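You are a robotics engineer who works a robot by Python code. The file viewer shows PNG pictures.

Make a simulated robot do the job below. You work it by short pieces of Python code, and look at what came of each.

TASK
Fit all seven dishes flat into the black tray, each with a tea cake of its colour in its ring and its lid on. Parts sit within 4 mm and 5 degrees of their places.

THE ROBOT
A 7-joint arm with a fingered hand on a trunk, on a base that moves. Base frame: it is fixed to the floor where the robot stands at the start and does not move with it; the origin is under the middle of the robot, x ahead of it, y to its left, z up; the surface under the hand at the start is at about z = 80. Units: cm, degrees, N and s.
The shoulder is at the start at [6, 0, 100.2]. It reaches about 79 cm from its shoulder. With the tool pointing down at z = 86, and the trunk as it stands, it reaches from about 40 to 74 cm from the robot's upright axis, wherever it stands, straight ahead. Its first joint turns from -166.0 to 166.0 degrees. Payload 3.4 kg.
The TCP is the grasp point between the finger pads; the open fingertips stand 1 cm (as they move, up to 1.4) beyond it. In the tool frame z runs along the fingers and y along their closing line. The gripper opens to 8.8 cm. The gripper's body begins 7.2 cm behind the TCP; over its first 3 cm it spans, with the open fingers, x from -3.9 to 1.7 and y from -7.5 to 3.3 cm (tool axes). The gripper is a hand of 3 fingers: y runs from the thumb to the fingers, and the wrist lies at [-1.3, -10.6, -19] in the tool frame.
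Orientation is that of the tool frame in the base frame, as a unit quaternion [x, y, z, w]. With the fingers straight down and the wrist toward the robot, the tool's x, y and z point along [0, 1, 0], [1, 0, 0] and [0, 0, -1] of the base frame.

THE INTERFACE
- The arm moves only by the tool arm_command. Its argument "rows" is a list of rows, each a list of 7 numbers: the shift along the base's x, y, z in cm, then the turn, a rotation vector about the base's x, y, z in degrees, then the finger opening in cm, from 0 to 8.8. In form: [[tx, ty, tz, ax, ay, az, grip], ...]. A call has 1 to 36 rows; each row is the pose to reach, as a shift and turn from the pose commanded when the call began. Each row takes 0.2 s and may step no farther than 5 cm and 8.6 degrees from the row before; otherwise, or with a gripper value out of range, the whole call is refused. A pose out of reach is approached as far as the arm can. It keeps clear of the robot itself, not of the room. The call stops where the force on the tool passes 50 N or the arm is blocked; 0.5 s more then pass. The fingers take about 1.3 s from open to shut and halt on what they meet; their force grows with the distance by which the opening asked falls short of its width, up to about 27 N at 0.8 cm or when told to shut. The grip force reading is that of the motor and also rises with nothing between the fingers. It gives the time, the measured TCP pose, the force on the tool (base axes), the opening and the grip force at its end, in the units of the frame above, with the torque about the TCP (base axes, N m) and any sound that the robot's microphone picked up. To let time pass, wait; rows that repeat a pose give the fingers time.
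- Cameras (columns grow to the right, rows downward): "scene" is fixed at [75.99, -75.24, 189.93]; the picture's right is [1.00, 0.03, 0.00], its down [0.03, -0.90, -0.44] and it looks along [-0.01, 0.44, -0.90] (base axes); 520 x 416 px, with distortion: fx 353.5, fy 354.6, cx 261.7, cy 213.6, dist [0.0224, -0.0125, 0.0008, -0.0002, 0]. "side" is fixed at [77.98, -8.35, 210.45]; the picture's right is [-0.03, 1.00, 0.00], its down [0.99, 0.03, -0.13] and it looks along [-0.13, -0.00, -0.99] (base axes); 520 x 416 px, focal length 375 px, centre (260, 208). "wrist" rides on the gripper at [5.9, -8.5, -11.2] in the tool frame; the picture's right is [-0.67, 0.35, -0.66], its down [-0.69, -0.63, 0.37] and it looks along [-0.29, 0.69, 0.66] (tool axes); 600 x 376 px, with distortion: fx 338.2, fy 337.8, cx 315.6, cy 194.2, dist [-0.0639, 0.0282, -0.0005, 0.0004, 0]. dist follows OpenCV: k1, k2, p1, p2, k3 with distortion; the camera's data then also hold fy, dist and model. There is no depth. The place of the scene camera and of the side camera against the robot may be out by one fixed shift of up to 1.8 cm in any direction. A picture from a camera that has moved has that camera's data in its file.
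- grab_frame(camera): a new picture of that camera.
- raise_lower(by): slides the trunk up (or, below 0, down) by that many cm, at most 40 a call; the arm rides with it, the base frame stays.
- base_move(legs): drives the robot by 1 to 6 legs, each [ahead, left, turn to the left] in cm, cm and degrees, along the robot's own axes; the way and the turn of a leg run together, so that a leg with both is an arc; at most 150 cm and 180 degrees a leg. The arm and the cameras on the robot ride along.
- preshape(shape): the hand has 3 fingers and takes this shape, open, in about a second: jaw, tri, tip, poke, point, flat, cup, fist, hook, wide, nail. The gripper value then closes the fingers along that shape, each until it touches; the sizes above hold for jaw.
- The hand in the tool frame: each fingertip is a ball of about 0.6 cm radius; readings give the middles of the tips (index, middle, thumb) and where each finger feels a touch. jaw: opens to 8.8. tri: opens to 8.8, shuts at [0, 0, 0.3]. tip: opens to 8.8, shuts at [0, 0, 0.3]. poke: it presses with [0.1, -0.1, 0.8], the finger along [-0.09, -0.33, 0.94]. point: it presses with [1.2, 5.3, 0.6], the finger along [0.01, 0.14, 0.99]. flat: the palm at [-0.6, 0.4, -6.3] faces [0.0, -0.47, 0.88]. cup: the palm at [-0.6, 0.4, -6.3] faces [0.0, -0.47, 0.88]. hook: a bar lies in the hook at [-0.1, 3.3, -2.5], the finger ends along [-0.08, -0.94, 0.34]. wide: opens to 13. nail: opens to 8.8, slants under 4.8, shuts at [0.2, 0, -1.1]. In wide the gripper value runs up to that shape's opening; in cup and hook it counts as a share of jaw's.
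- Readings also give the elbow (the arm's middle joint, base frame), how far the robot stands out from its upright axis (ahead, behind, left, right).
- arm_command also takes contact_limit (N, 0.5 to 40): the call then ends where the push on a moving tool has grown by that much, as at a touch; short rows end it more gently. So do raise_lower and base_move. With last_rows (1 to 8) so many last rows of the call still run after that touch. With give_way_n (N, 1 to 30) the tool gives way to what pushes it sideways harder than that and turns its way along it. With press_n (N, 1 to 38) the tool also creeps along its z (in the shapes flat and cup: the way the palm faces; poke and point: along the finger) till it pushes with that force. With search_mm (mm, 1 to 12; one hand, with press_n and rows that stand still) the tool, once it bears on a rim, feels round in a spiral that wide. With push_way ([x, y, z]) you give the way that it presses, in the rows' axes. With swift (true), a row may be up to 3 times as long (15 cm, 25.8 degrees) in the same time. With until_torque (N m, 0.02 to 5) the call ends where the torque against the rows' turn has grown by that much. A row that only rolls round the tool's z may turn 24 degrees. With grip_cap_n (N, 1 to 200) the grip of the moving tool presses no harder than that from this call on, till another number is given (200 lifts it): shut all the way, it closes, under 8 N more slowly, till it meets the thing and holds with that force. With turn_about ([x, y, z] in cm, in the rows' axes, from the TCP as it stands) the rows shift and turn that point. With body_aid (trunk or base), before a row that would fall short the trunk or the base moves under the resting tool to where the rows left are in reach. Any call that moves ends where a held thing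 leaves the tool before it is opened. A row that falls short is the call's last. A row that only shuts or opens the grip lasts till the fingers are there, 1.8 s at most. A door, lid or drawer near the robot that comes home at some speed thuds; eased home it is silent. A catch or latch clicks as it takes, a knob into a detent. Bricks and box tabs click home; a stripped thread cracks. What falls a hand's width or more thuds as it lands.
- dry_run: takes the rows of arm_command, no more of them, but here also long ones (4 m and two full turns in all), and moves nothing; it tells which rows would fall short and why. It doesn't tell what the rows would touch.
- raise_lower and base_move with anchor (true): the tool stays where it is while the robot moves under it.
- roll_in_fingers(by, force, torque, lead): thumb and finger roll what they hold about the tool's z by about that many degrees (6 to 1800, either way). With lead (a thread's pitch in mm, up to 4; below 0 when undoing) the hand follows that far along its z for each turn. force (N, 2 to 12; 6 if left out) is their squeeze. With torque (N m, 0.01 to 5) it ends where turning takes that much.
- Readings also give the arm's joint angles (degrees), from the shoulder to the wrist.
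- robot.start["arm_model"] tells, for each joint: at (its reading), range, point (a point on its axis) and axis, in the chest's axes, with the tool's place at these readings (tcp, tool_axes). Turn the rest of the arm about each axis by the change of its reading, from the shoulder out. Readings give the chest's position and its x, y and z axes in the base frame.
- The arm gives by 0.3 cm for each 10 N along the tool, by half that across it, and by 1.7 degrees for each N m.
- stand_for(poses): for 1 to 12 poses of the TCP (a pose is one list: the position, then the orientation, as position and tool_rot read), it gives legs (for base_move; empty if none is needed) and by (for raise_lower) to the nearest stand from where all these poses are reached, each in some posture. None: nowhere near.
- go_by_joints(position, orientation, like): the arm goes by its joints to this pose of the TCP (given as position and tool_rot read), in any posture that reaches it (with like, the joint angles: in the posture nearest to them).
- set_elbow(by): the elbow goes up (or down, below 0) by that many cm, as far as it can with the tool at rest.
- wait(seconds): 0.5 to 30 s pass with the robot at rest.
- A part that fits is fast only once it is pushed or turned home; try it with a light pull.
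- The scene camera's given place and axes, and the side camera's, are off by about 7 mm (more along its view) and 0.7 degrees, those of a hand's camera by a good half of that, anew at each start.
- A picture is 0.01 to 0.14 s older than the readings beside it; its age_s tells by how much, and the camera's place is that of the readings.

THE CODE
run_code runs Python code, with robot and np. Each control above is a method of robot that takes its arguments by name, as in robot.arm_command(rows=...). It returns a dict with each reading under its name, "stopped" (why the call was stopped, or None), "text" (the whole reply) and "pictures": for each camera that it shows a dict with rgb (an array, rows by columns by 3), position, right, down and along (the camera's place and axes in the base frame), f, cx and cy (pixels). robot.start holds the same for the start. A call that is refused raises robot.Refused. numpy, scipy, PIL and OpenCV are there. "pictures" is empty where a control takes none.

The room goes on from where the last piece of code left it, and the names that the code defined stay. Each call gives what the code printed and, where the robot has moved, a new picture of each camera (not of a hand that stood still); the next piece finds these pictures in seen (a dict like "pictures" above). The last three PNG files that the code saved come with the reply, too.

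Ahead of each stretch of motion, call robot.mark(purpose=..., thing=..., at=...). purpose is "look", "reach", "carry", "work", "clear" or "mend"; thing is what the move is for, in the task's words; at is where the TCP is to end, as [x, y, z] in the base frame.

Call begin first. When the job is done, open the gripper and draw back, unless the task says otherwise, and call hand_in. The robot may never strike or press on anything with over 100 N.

Request:
begin()

```text
The code runs in /workdir/runs/start0.
t: 0.0
position: [41.49, -12.51, 112.91]
tool_rot: [0.707, 0.707, 0.0, 0.0]
force: [0.0, -0.3, 0.2]
ft_torque: [-0.01, 0.03, -0.02]
grip_width: 8.74
grasp_force: 0.0
shape: jaw
fingertips: [[0.51, 4.85, 0.24], [-0.9, 5.04, 0.32], [-0.03, -5.04, 0.11]]
joint angles: [17.7, -12.5, -9.3, 98.4, 16.1, 61.3, -31.0]
elbow: [3.45, 0.22, 126.52]
trunk travel left (down, up): [-47.5, 11.5]
robot x, y, heading: [0.19, 0.05, -0.0]
stands out: [47.9, 24.5, 23.9, 23.6]
chest position: [-0.08, 0.11, 100.18]
chest axes: [[1.0, 0.0, 0.0006], [0.0, 1.0, -0.0004], [-0.0006, 0.0004, 1.0]]
at 0 s; pictures: scene, wrist, side
```

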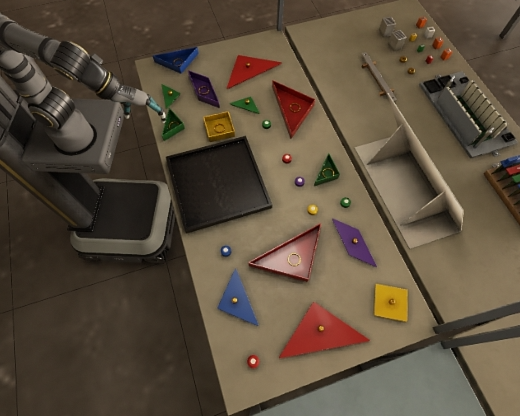

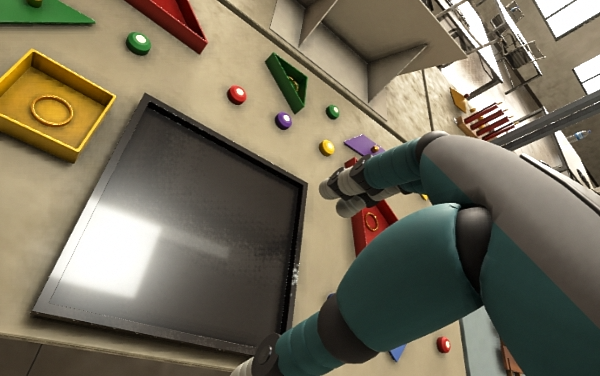

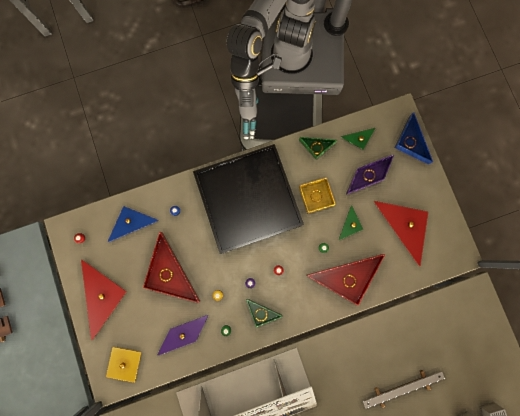

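```python
import cv2, os, json
from PIL import Image
print(os.getcwd())
st=robot.start
print({k:v for k,v in st.items() if k not in('pictures','text')})
for k,p in st['pictures'].items():
    print(k,{a:b for a,b in p.items() if a!='rgb'}, p['rgb'].shape)
    Image.fromarray(p['rgb']).resize((p['rgb'].shape[1]*3,p['rgb'].shape[0]*3),Image.BICUBIC).save(f'{k}0.png')
print([m for m in dir(robot) if not m.startswith('_')])
```

```text
/workdir/runs/start0
{'stopped': None, 't': 0.0, 'position': [41.49, -12.51, 112.91], 'tool_rot': [0.707, 0.707, 0.0, 0.0], 'force': [0.0, -0.3, 0.2], 'ft_torque': [-0.01, 0.03, -0.02], 'grip_width': 8.74, 'grasp_force': 0.0, 'shape': 'jaw', 'fingertips': [[0.51, 4.85, 0.24], [-0.9, 5.04, 0.32], [-0.03, -5.04, 0.11]], 'joint angles': [17.7, -12.5, -9.3, 98.4, 16.1, 61.3, -31.0], 'elbow': [3.45, 0.22, 126.52], 'trunk travel left (down, up)': [-47.5, 11.5], 'robot x, y, heading': [0.19, 0.05, -0.0], 'stands out': [47.9, 24.5, 23.9, 23.6], 'chest position': [-0.08, 0.11, 100.18], 'chest axes': [[1.0, 0.0, 0.0006], [0.0, 1.0, -0.0004], [-0.0006, 0.0004, 1.0]], 'arm_model': {'at': [17.75, -12.51, -9.28, 98.45, 16.11, 61.26, -31.05], 'range': [[-164.0, 164.0], [-84.0, 118.0], [-147.0, 147.0], [2.0, 147.0], [-164.0, 164.0], [-115.0, 115.0], [-172.0, 172.0]], 'point': [[6.05, -0.03, -15.32], [6.06, -0.04, 0.03], [4.45, 0.48, 7.66], [3.68, 0.14, 26.18], [12.26, -4.36, 30.27], [31.04, -13.91, 31.69], [35.25, -13.91, 26.1]], 'axis': [[-0.0006, 0.0004, -1.0], [0.3048, 0.9524, 0.0002], [-0.2058, 0.0657, 0.9764], [0.4508, 0.8919, 0.035], [0.8894, -0.4522, 0.0674], [0.4121, 0.8567, 0.3103], [0.6013, 0.0002, -0.799]], 'slides': [False, False, False, False, False, False, False], 'tcp': [41.62, -12.64, 12.71], 'tool_axes': [[0.0, 1.0, 0.0003], [1.0, 0.0, -0.0007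], [-0.0007, 0.0003, -1.0]]}}
scene {'position': array([ 75.99, -75.24, 189.93]), 'right': array([0.9995, 0.0319, 0.    ]), 'down': array([ 0.0288, -0.8995, -0.436 ]), 'along': array([-0.0139,  0.4357, -0.9   ]), 'f': 353.5, 'cx': 261.7, 'cy': 213.6, 'fy': 354.6, 'dist': array([ 0.0224, -0.0125,  0.0008, -0.0002,  0.    ]), 'model': 'radial', 'age_s': 0.066} (416, 520, 3)
wrist {'position': array([ 32.94,  -6.73, 124.02]), 'right': array([ 0.3471, -0.6701,  0.656 ]), 'down': array([-0.6295, -0.685 , -0.3667]), 'along': array([ 0.6951, -0.2857, -0.6597]), 'f': 338.2, 'cx': 315.6, 'cy': 194.2, 'fy': 337.8, 'dist': array([-0.0639,  0.0282, -0.0005,  0.0004,  0.    ]), 'model': 'radial', 'age_s': 0.016} (376, 600, 3)
side {'position': array([ 77.98,  -8.35, 210.45]), 'right': array([-0.0327,  0.9995,  0.    ]), 'down': array([ 0.9912,  0.0324, -0.1284]), 'along': array([-0.1283, -0.0042, -0.9917]), 'f': 374.8, 'cx': 260.0, 'cy': 208.0, 'age_s': 0.062} (416, 520, 3)
['Refused', 'start']
at 0 s; pictures: scene0.png, wrist0.png, side0.png
```

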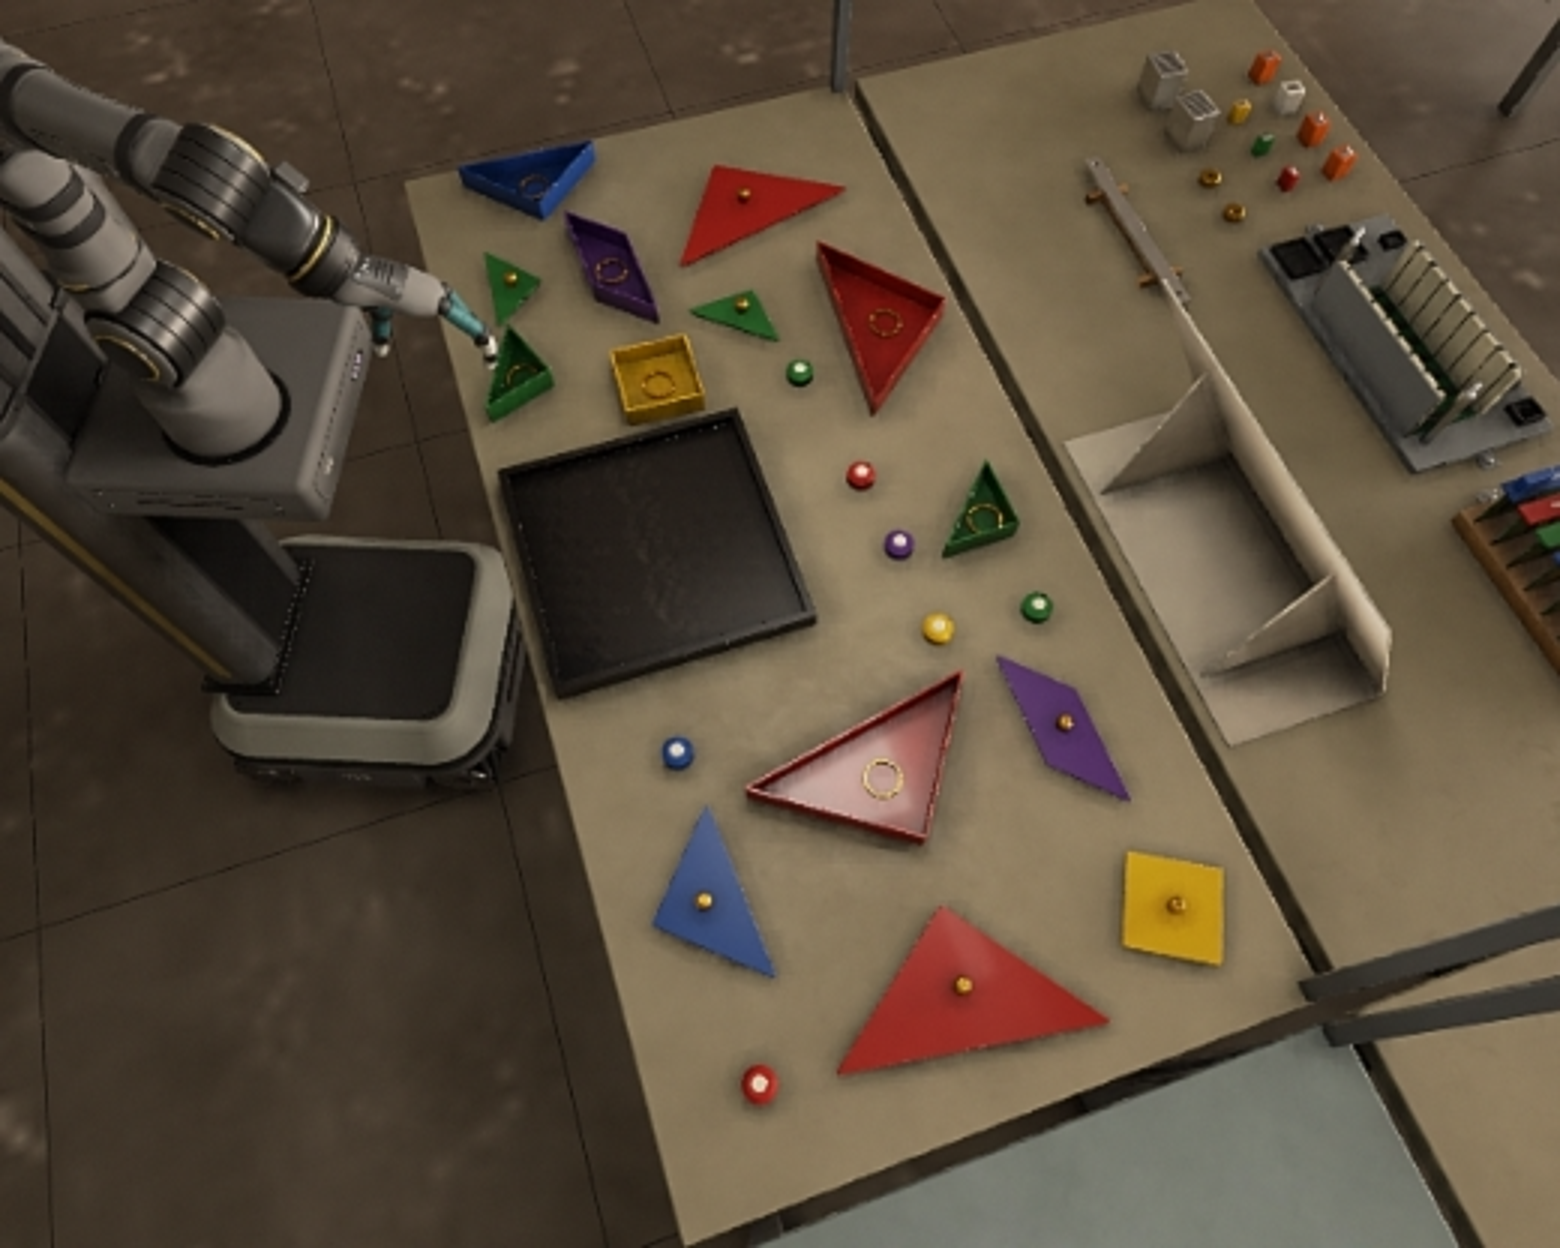

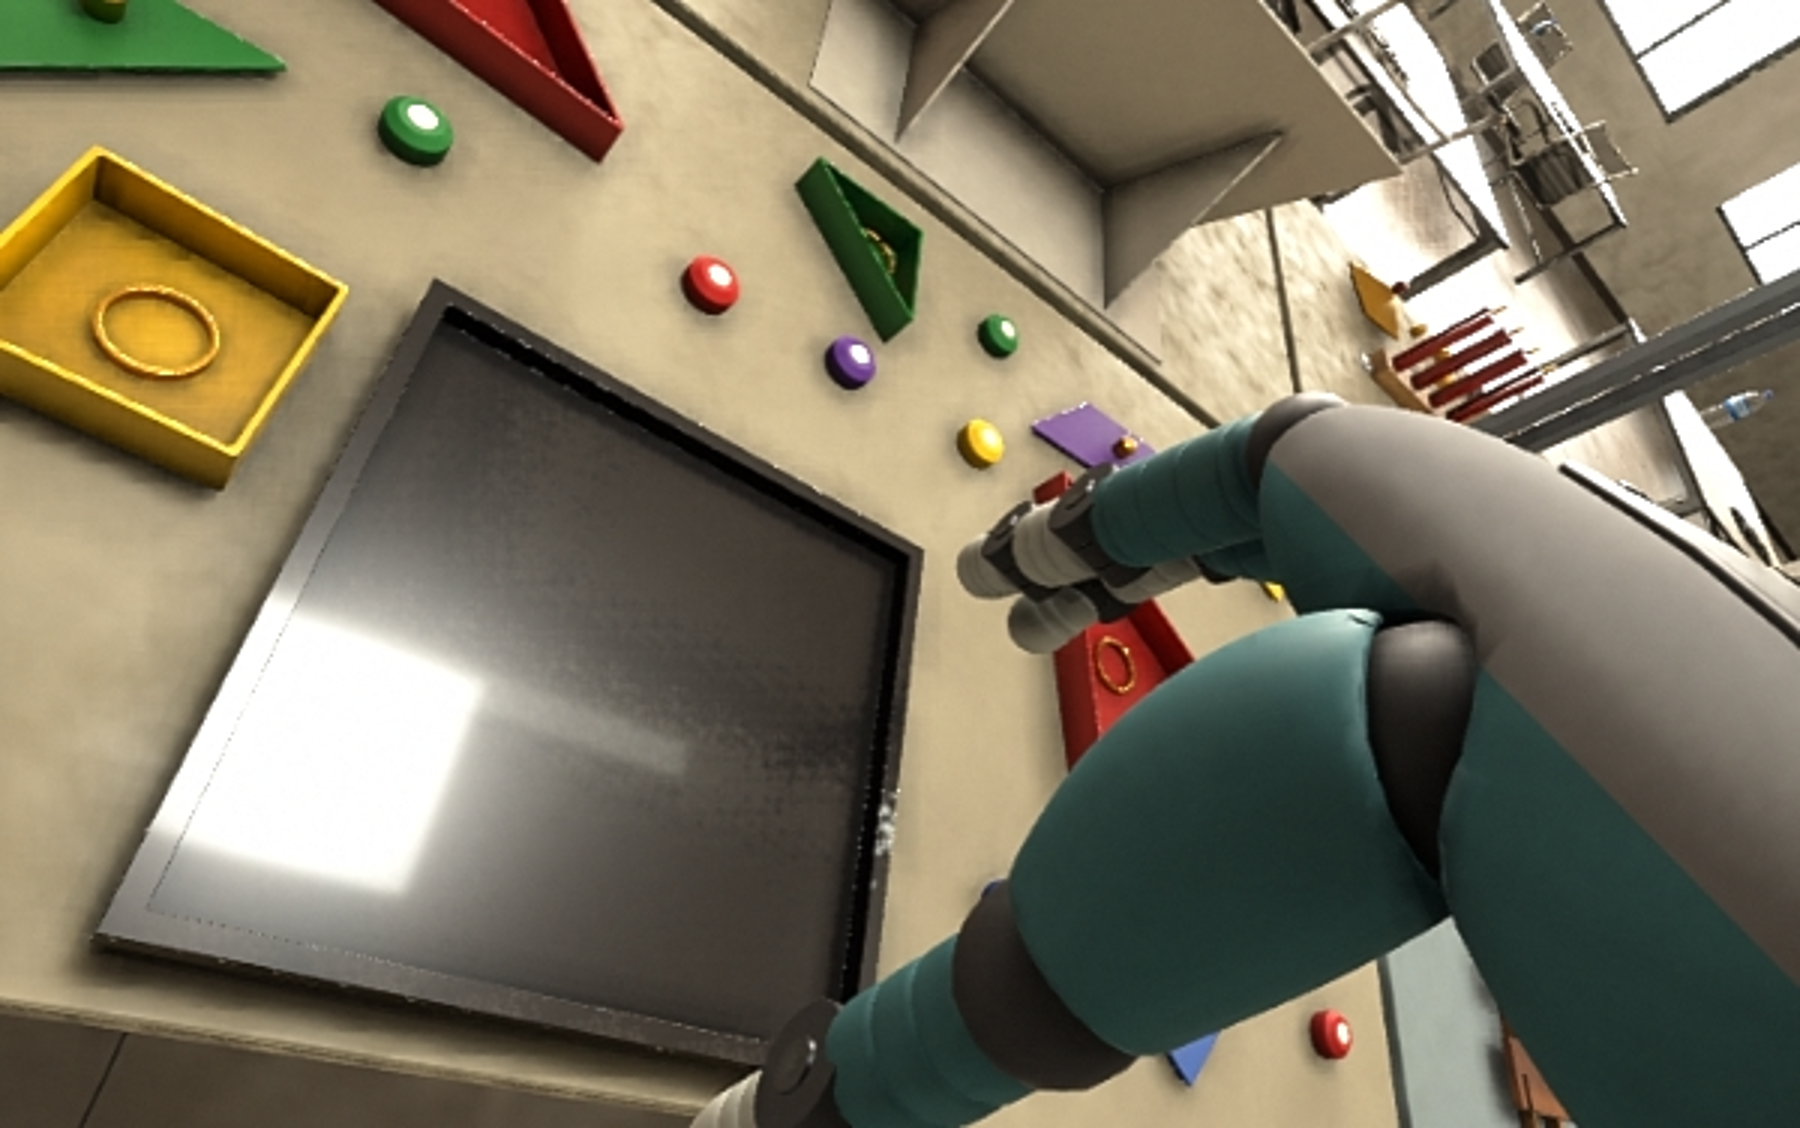

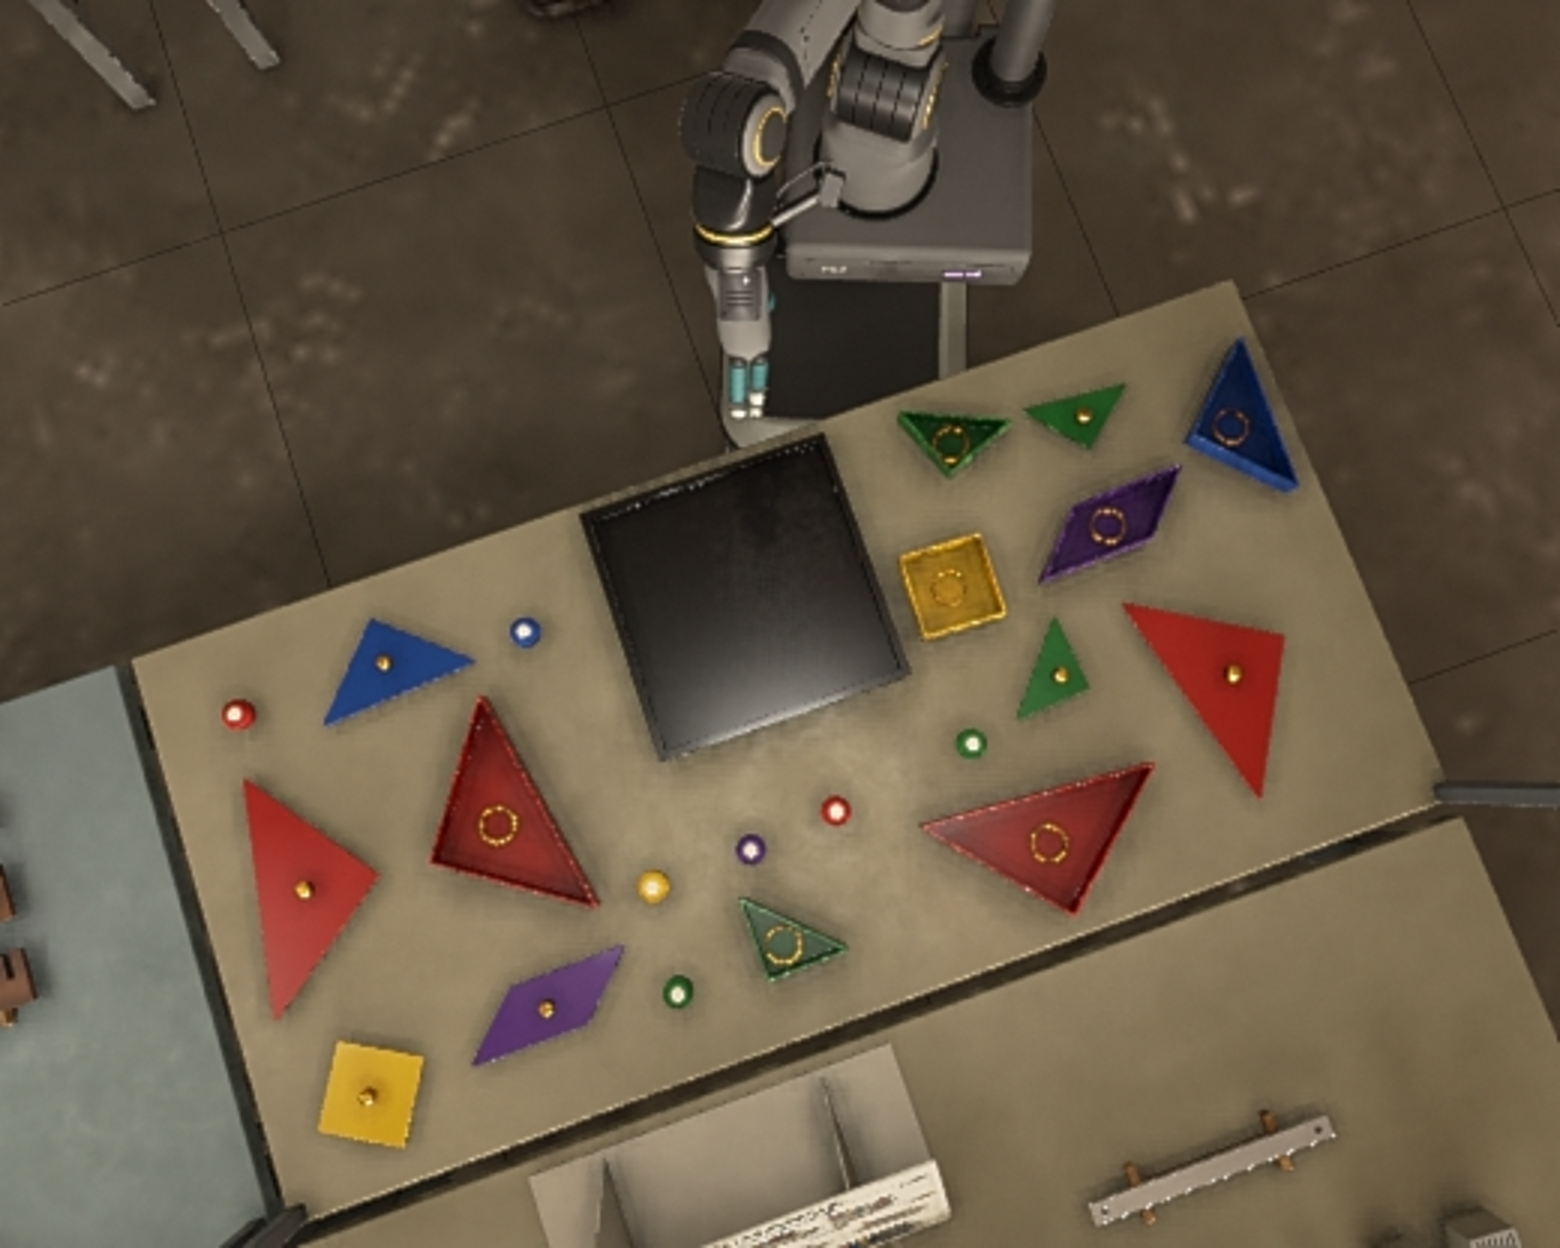

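```python
from scipy.spatial.transform import Rotation as Rot
from scipy.optimize import least_squares
def avg(cam,n=8):
    ims=[];
    for i in range(n):
        r=robot.grab_frame(camera=cam)
        p=r['pictures'][cam]; ims.append(p['rgb'].astype(np.float32))
    p=dict(p); p['rgb']=np.mean(ims,0); p['sd']=np.std(ims,0).mean()
    p['reading']={k:v for k,v in r.items() if k not in('pictures','text')}
    return p
P0={c:avg(c,10) for c in ('scene','side','wrist')}
for c in P0: print(c,P0[c]['sd'],P0[c]['position'],P0[c]['reading'])
def camR(p): 
    M=np.array([p['right'],p['down'],p['along']],float)
    u,s,vt=np.linalg.svd(M); return u@vt
def Kd(p):
    return np.array([[p['f'],0,p['cx']],[0,p.get('fy',p['f']),p['cy']],[0,0,1.]]), np.array(p.get('dist',np.zeros(5)),float)
def proj(p,X):
    X=np.atleast_2d(np.array(X,float)); c=(X-p['position'])@camR(p).T
    K,d=Kd(p); x=c[:,0]/c[:,2]; y=c[:,1]/c[:,2]; r2=x*x+y*y
    k=1+d[0]*r2+d[1]*r2*r2+d[4]*r2**3
    xd=x*k+2*d[2]*x*y+d[3]*(r2+2*x*x); yd=y*k+d[2]*(r2+2*y*y)+2*d[3]*x*y
    return np.c_[K[0,0]*xd+K[0,2],K[1,1]*yd+K[1,2]]
def ray(p,uv):
    uv=np.atleast_2d(np.array(uv,float)); K,d=Kd(p)
    n=cv2.undistortPointsIter(uv.reshape(-1,1,2),K,d,None,None,(3,50,1e-10)).reshape(-1,2)
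    v=np.c_[n,np.ones(len(n))]@camR(p); return v/np.linalg.norm(v,axis=1)[:,None]
def back(p,uv,z):
    v=ray(p,uv); t=(z-p['position'][2])/v[:,2]; return p['position']+v*t[:,None]
def tri(ps,uvs):
    A=np.zeros((3,3));b=np.zeros(3)
    for p,uv in zip(ps,uvs):
        v=ray(p,uv)[0]; M=np.eye(3)-np.outer(v,v); A+=M;b+=M@p['position']
    X=np.linalg.solve(A,b); return X,[np.round(proj(p,X)[0]-uv,2) for p,uv in zip(ps,uvs)]
def crop(p,x0,y0,x1,y1,s,name,gamma=1.0,grid=True):
    im=p['rgb'][y0:y1,x0:x1].astype(np.float32)
    im=255*(np.clip(im,0,255)/255)**gamma
    im=cv2.resize(im,None,fx=s,fy=s,interpolation=cv2.INTER_CUBIC)
    im=np.clip(im,0,255).astype(np.uint8).copy()
    if grid:
        for x in range((x0//10+1)*10,x1,10):
            X=int((x-x0+.5)*s); cv2.line(im,(X,0),(X,8),(255,255,255),1); cv2.putText(im,str(x),(X-12,20),0,.38,(255,255,255),1)
        for y in range((y0//10+1)*10,y1,10):
            Y=int((y-y0+.5)*s); cv2.line(im,(0,Y),(8,Y),(255,255,255),1); cv2.putText(im,str(y),(10,Y+4),0,.38,(255,255,255),1)
    if name: Image.fromarray(im).save(name)
    return im
def ortho(p,x0,x1,y0,y1,z,s=12):
    xs=np.arange(x0,x1,1/s); ys=np.arange(y0,y1,1/s)
    Y,X=np.meshgrid(ys,xs)
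    uv=proj(p,np.c_[X.ravel(),Y.ravel(),np.full(X.size,z)]).astype(np.float32)
    im=cv2.remap(p['rgb'].astype(np.float32),uv[:,0].reshape(X.shape),uv[:,1].reshape(X.shape),cv2.INTER_CUBIC)
    return np.clip(im,0,255).astype(np.uint8)
S=P0['side'];C=P0['scene'];W=P0['wrist']
crop(S,280,100,450,320,7,'a.png',0.8);crop(S,60,190,300,400,6,'b.png',0.8);crop(C,140,35,370,240,7,'c.png',0.8)
```

```text
scene 0.70609456 [ 75.99 -75.24 189.93] {'stopped': None, 'taken': ''}
side 0.7068822 [ 77.98  -8.35 210.45] {'stopped': None, 'taken': ''}
wrist 4.1114054 [ 32.94  -6.73 124.02] {'stopped': None, 'taken': ''}
at 0 s; pictures: a.png, b.png, c.png
```

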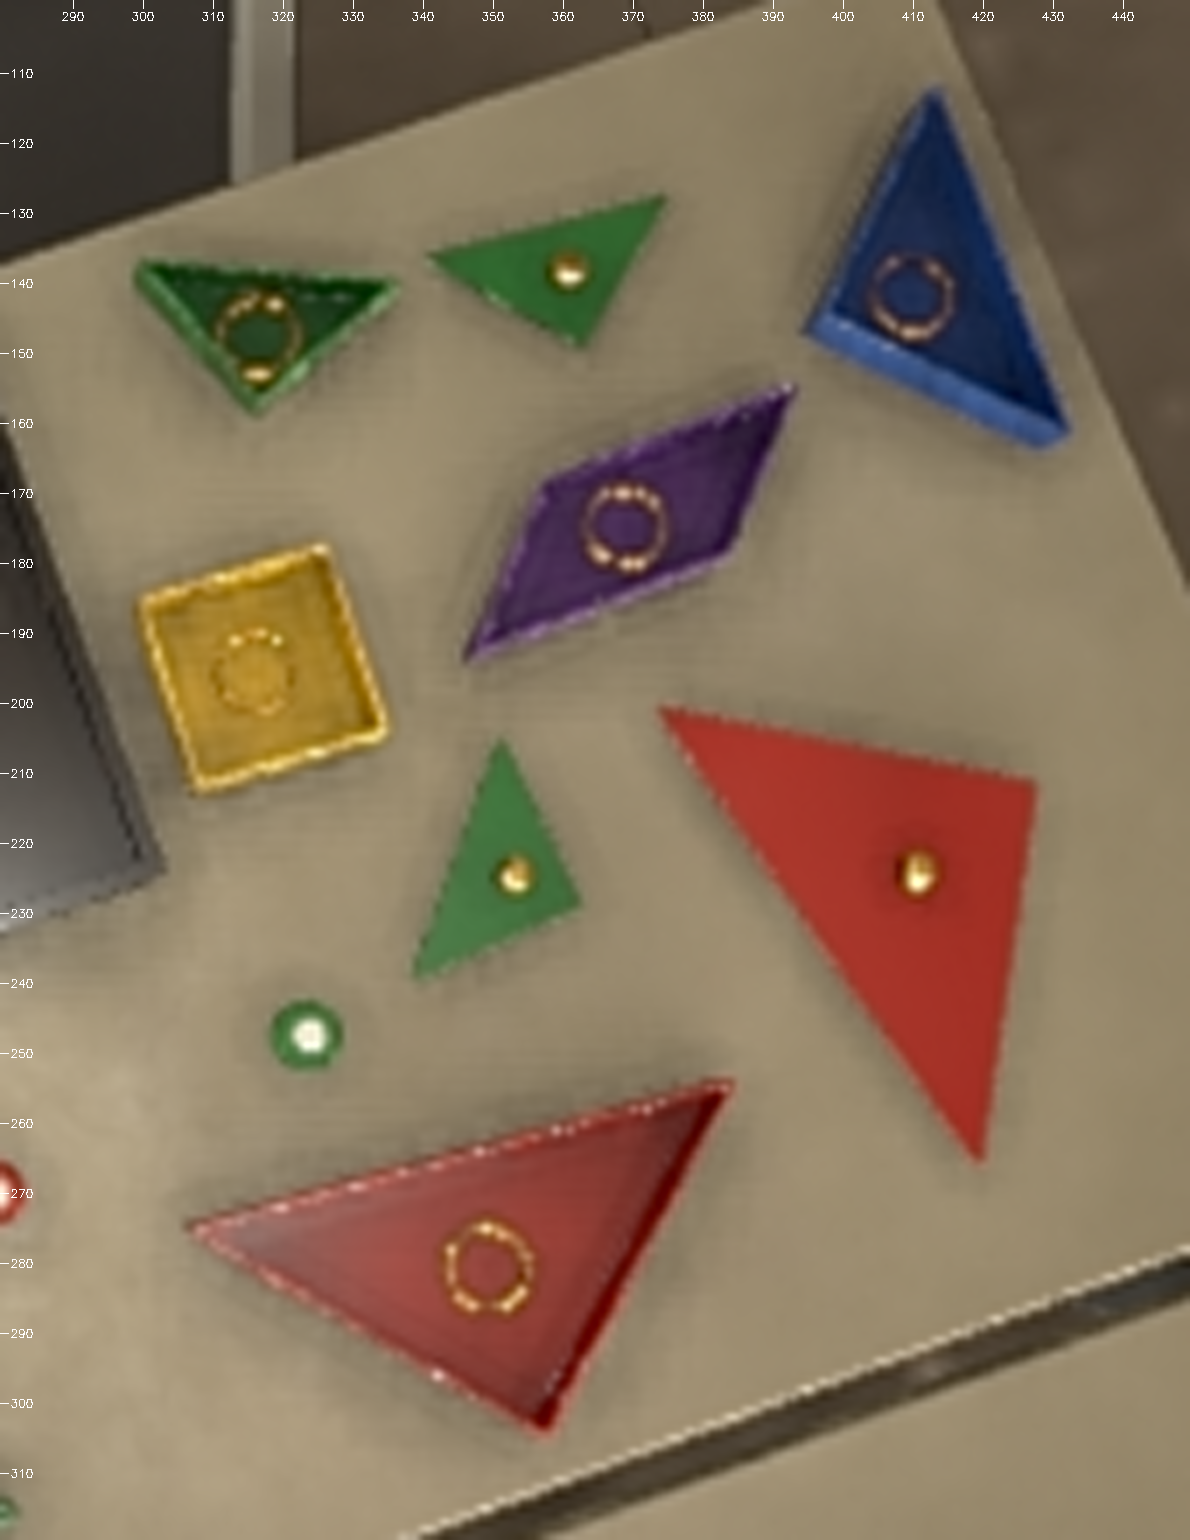

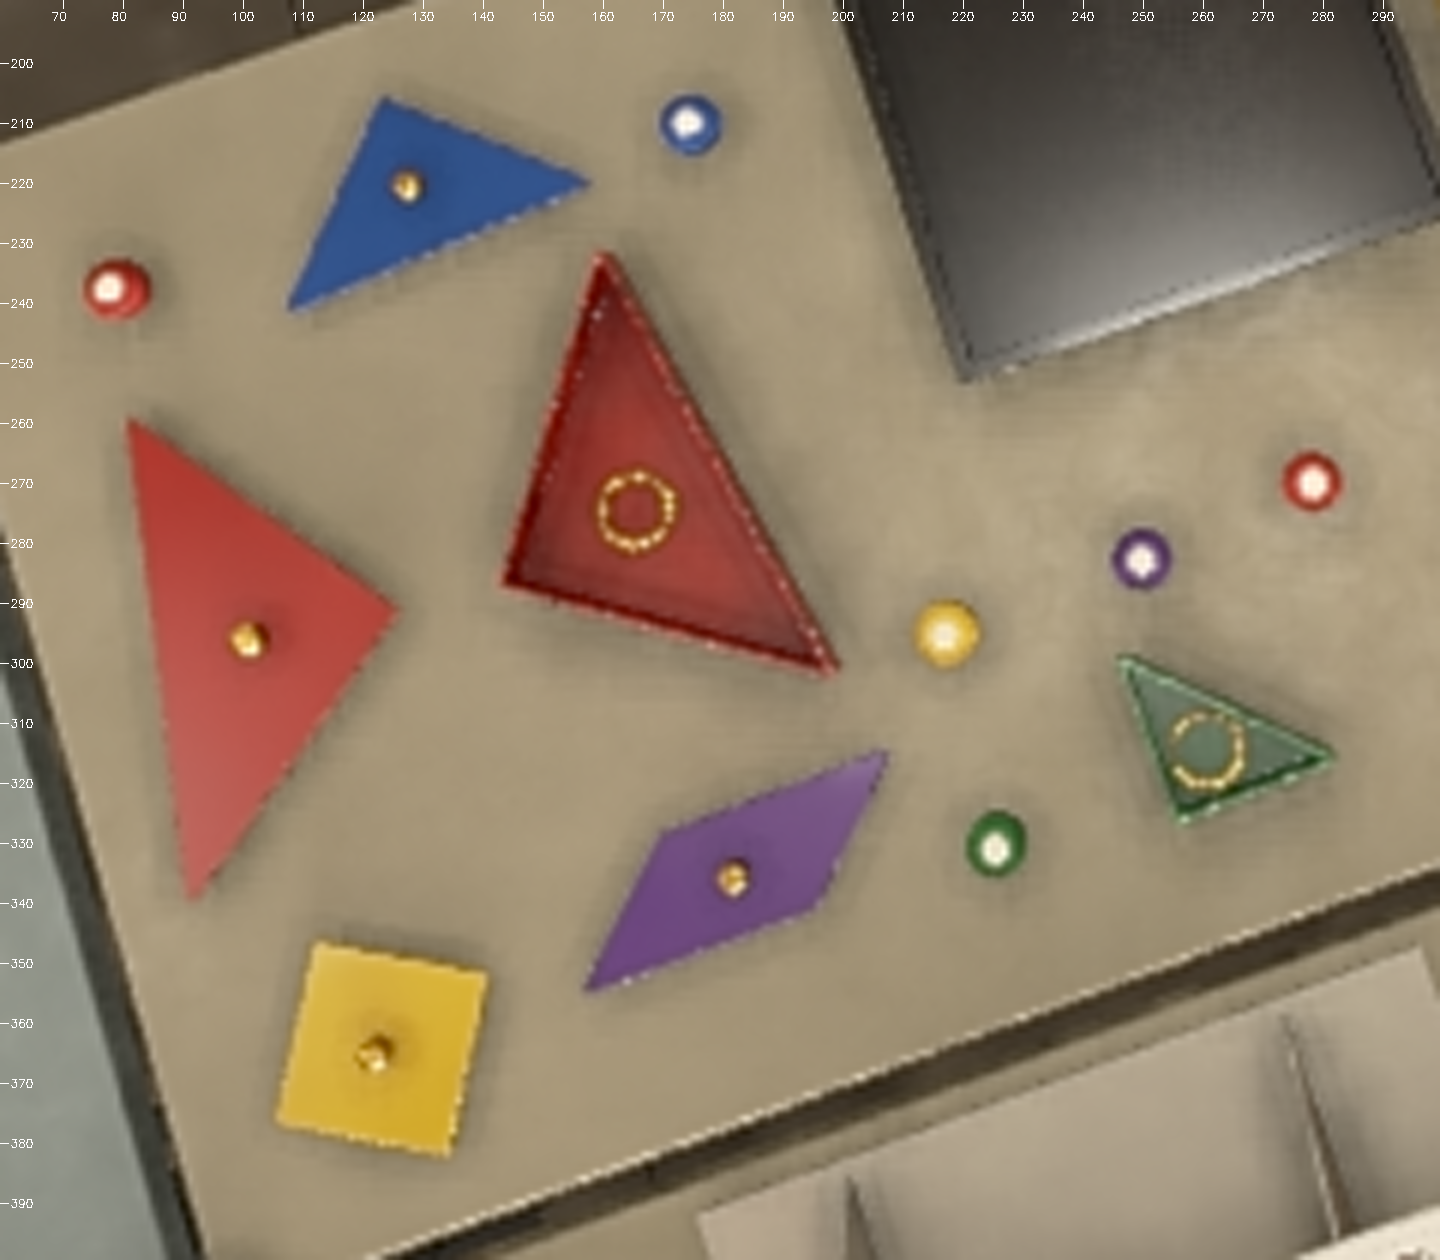

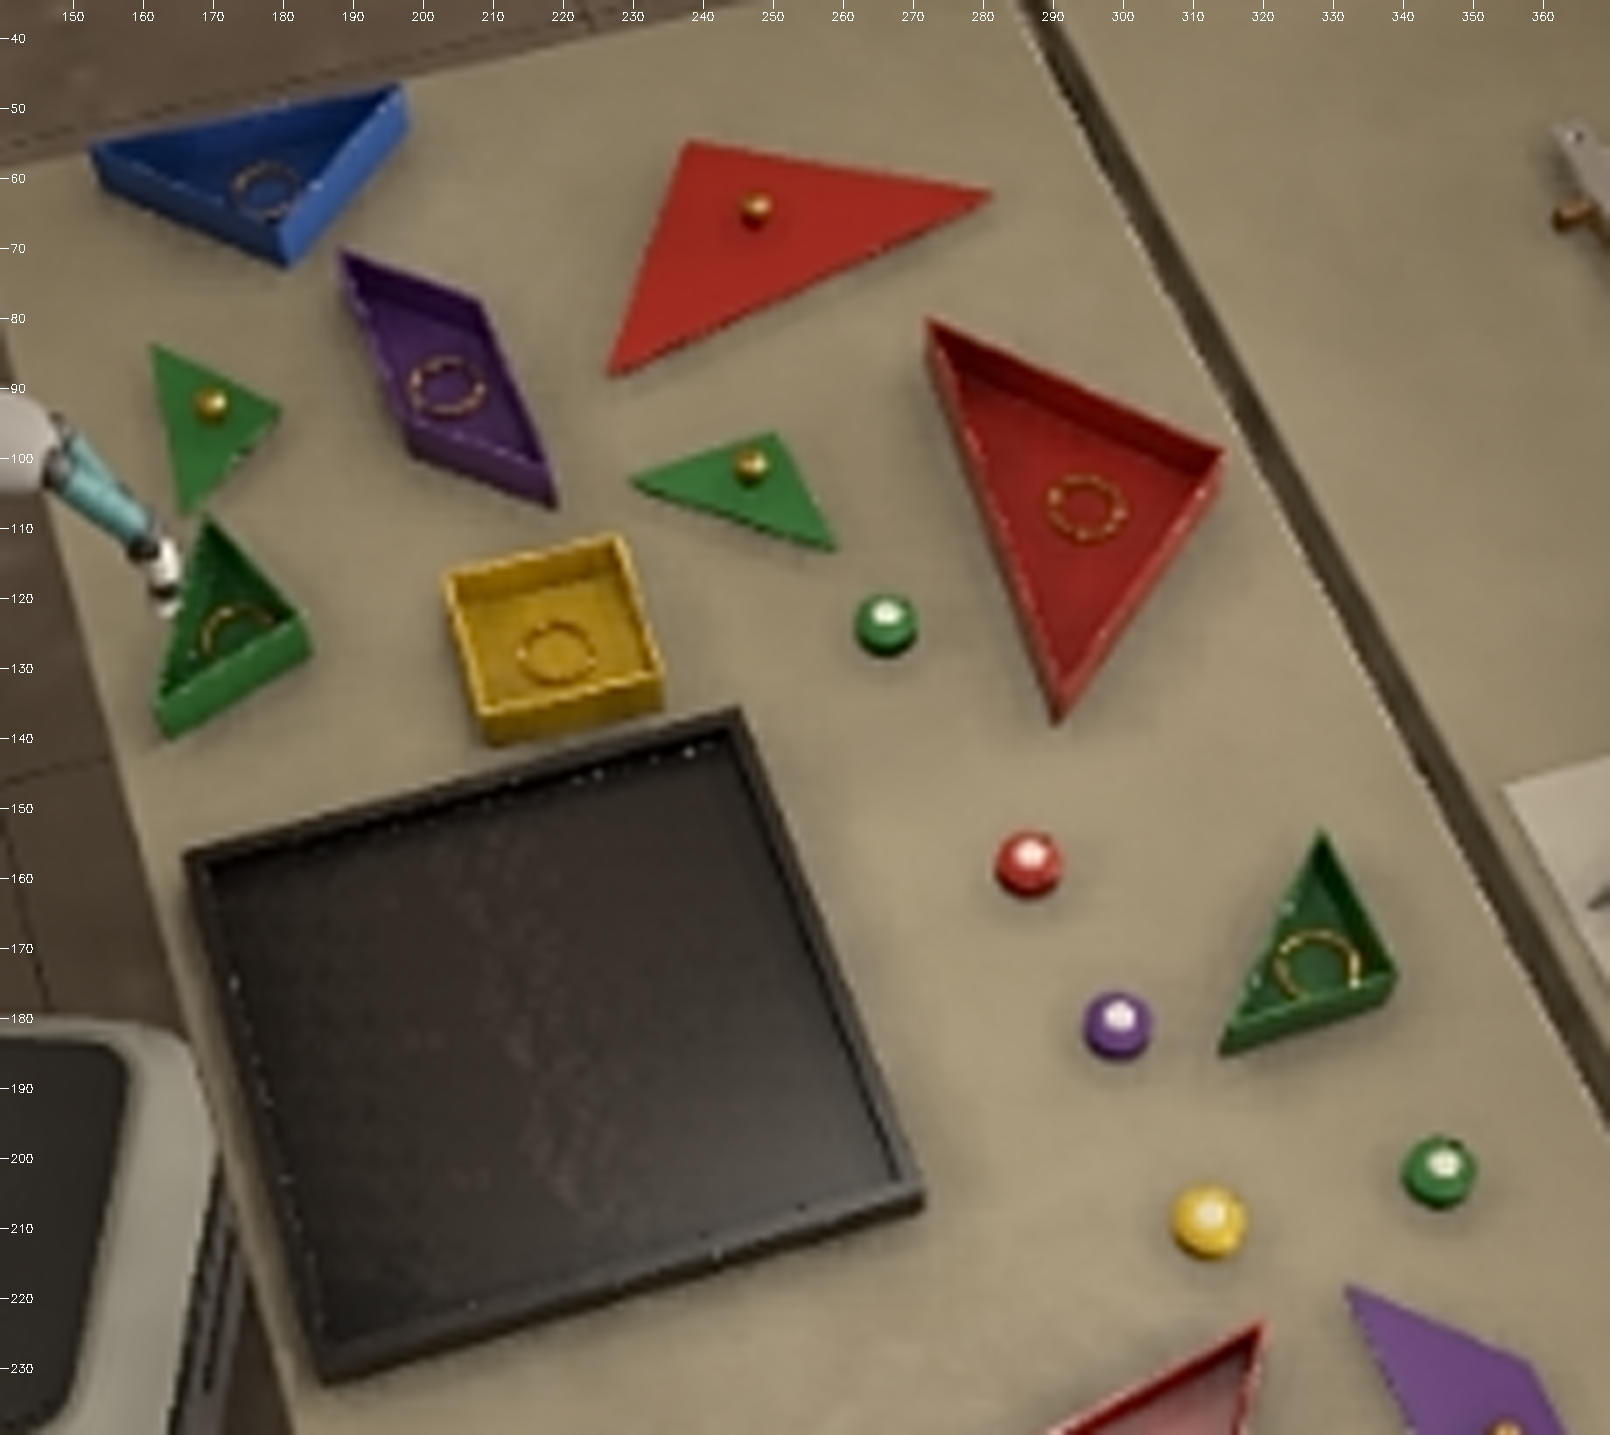

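```python
crop(C,200,190,430,385,7,'a.png',0.8);crop(W,0,0,320,200,5,'b.png',0.8);crop(W,0,80,330,376,5,'c.png',0.7)
```

```text
at 0 s; pictures: a.png, b.png, c.png
```

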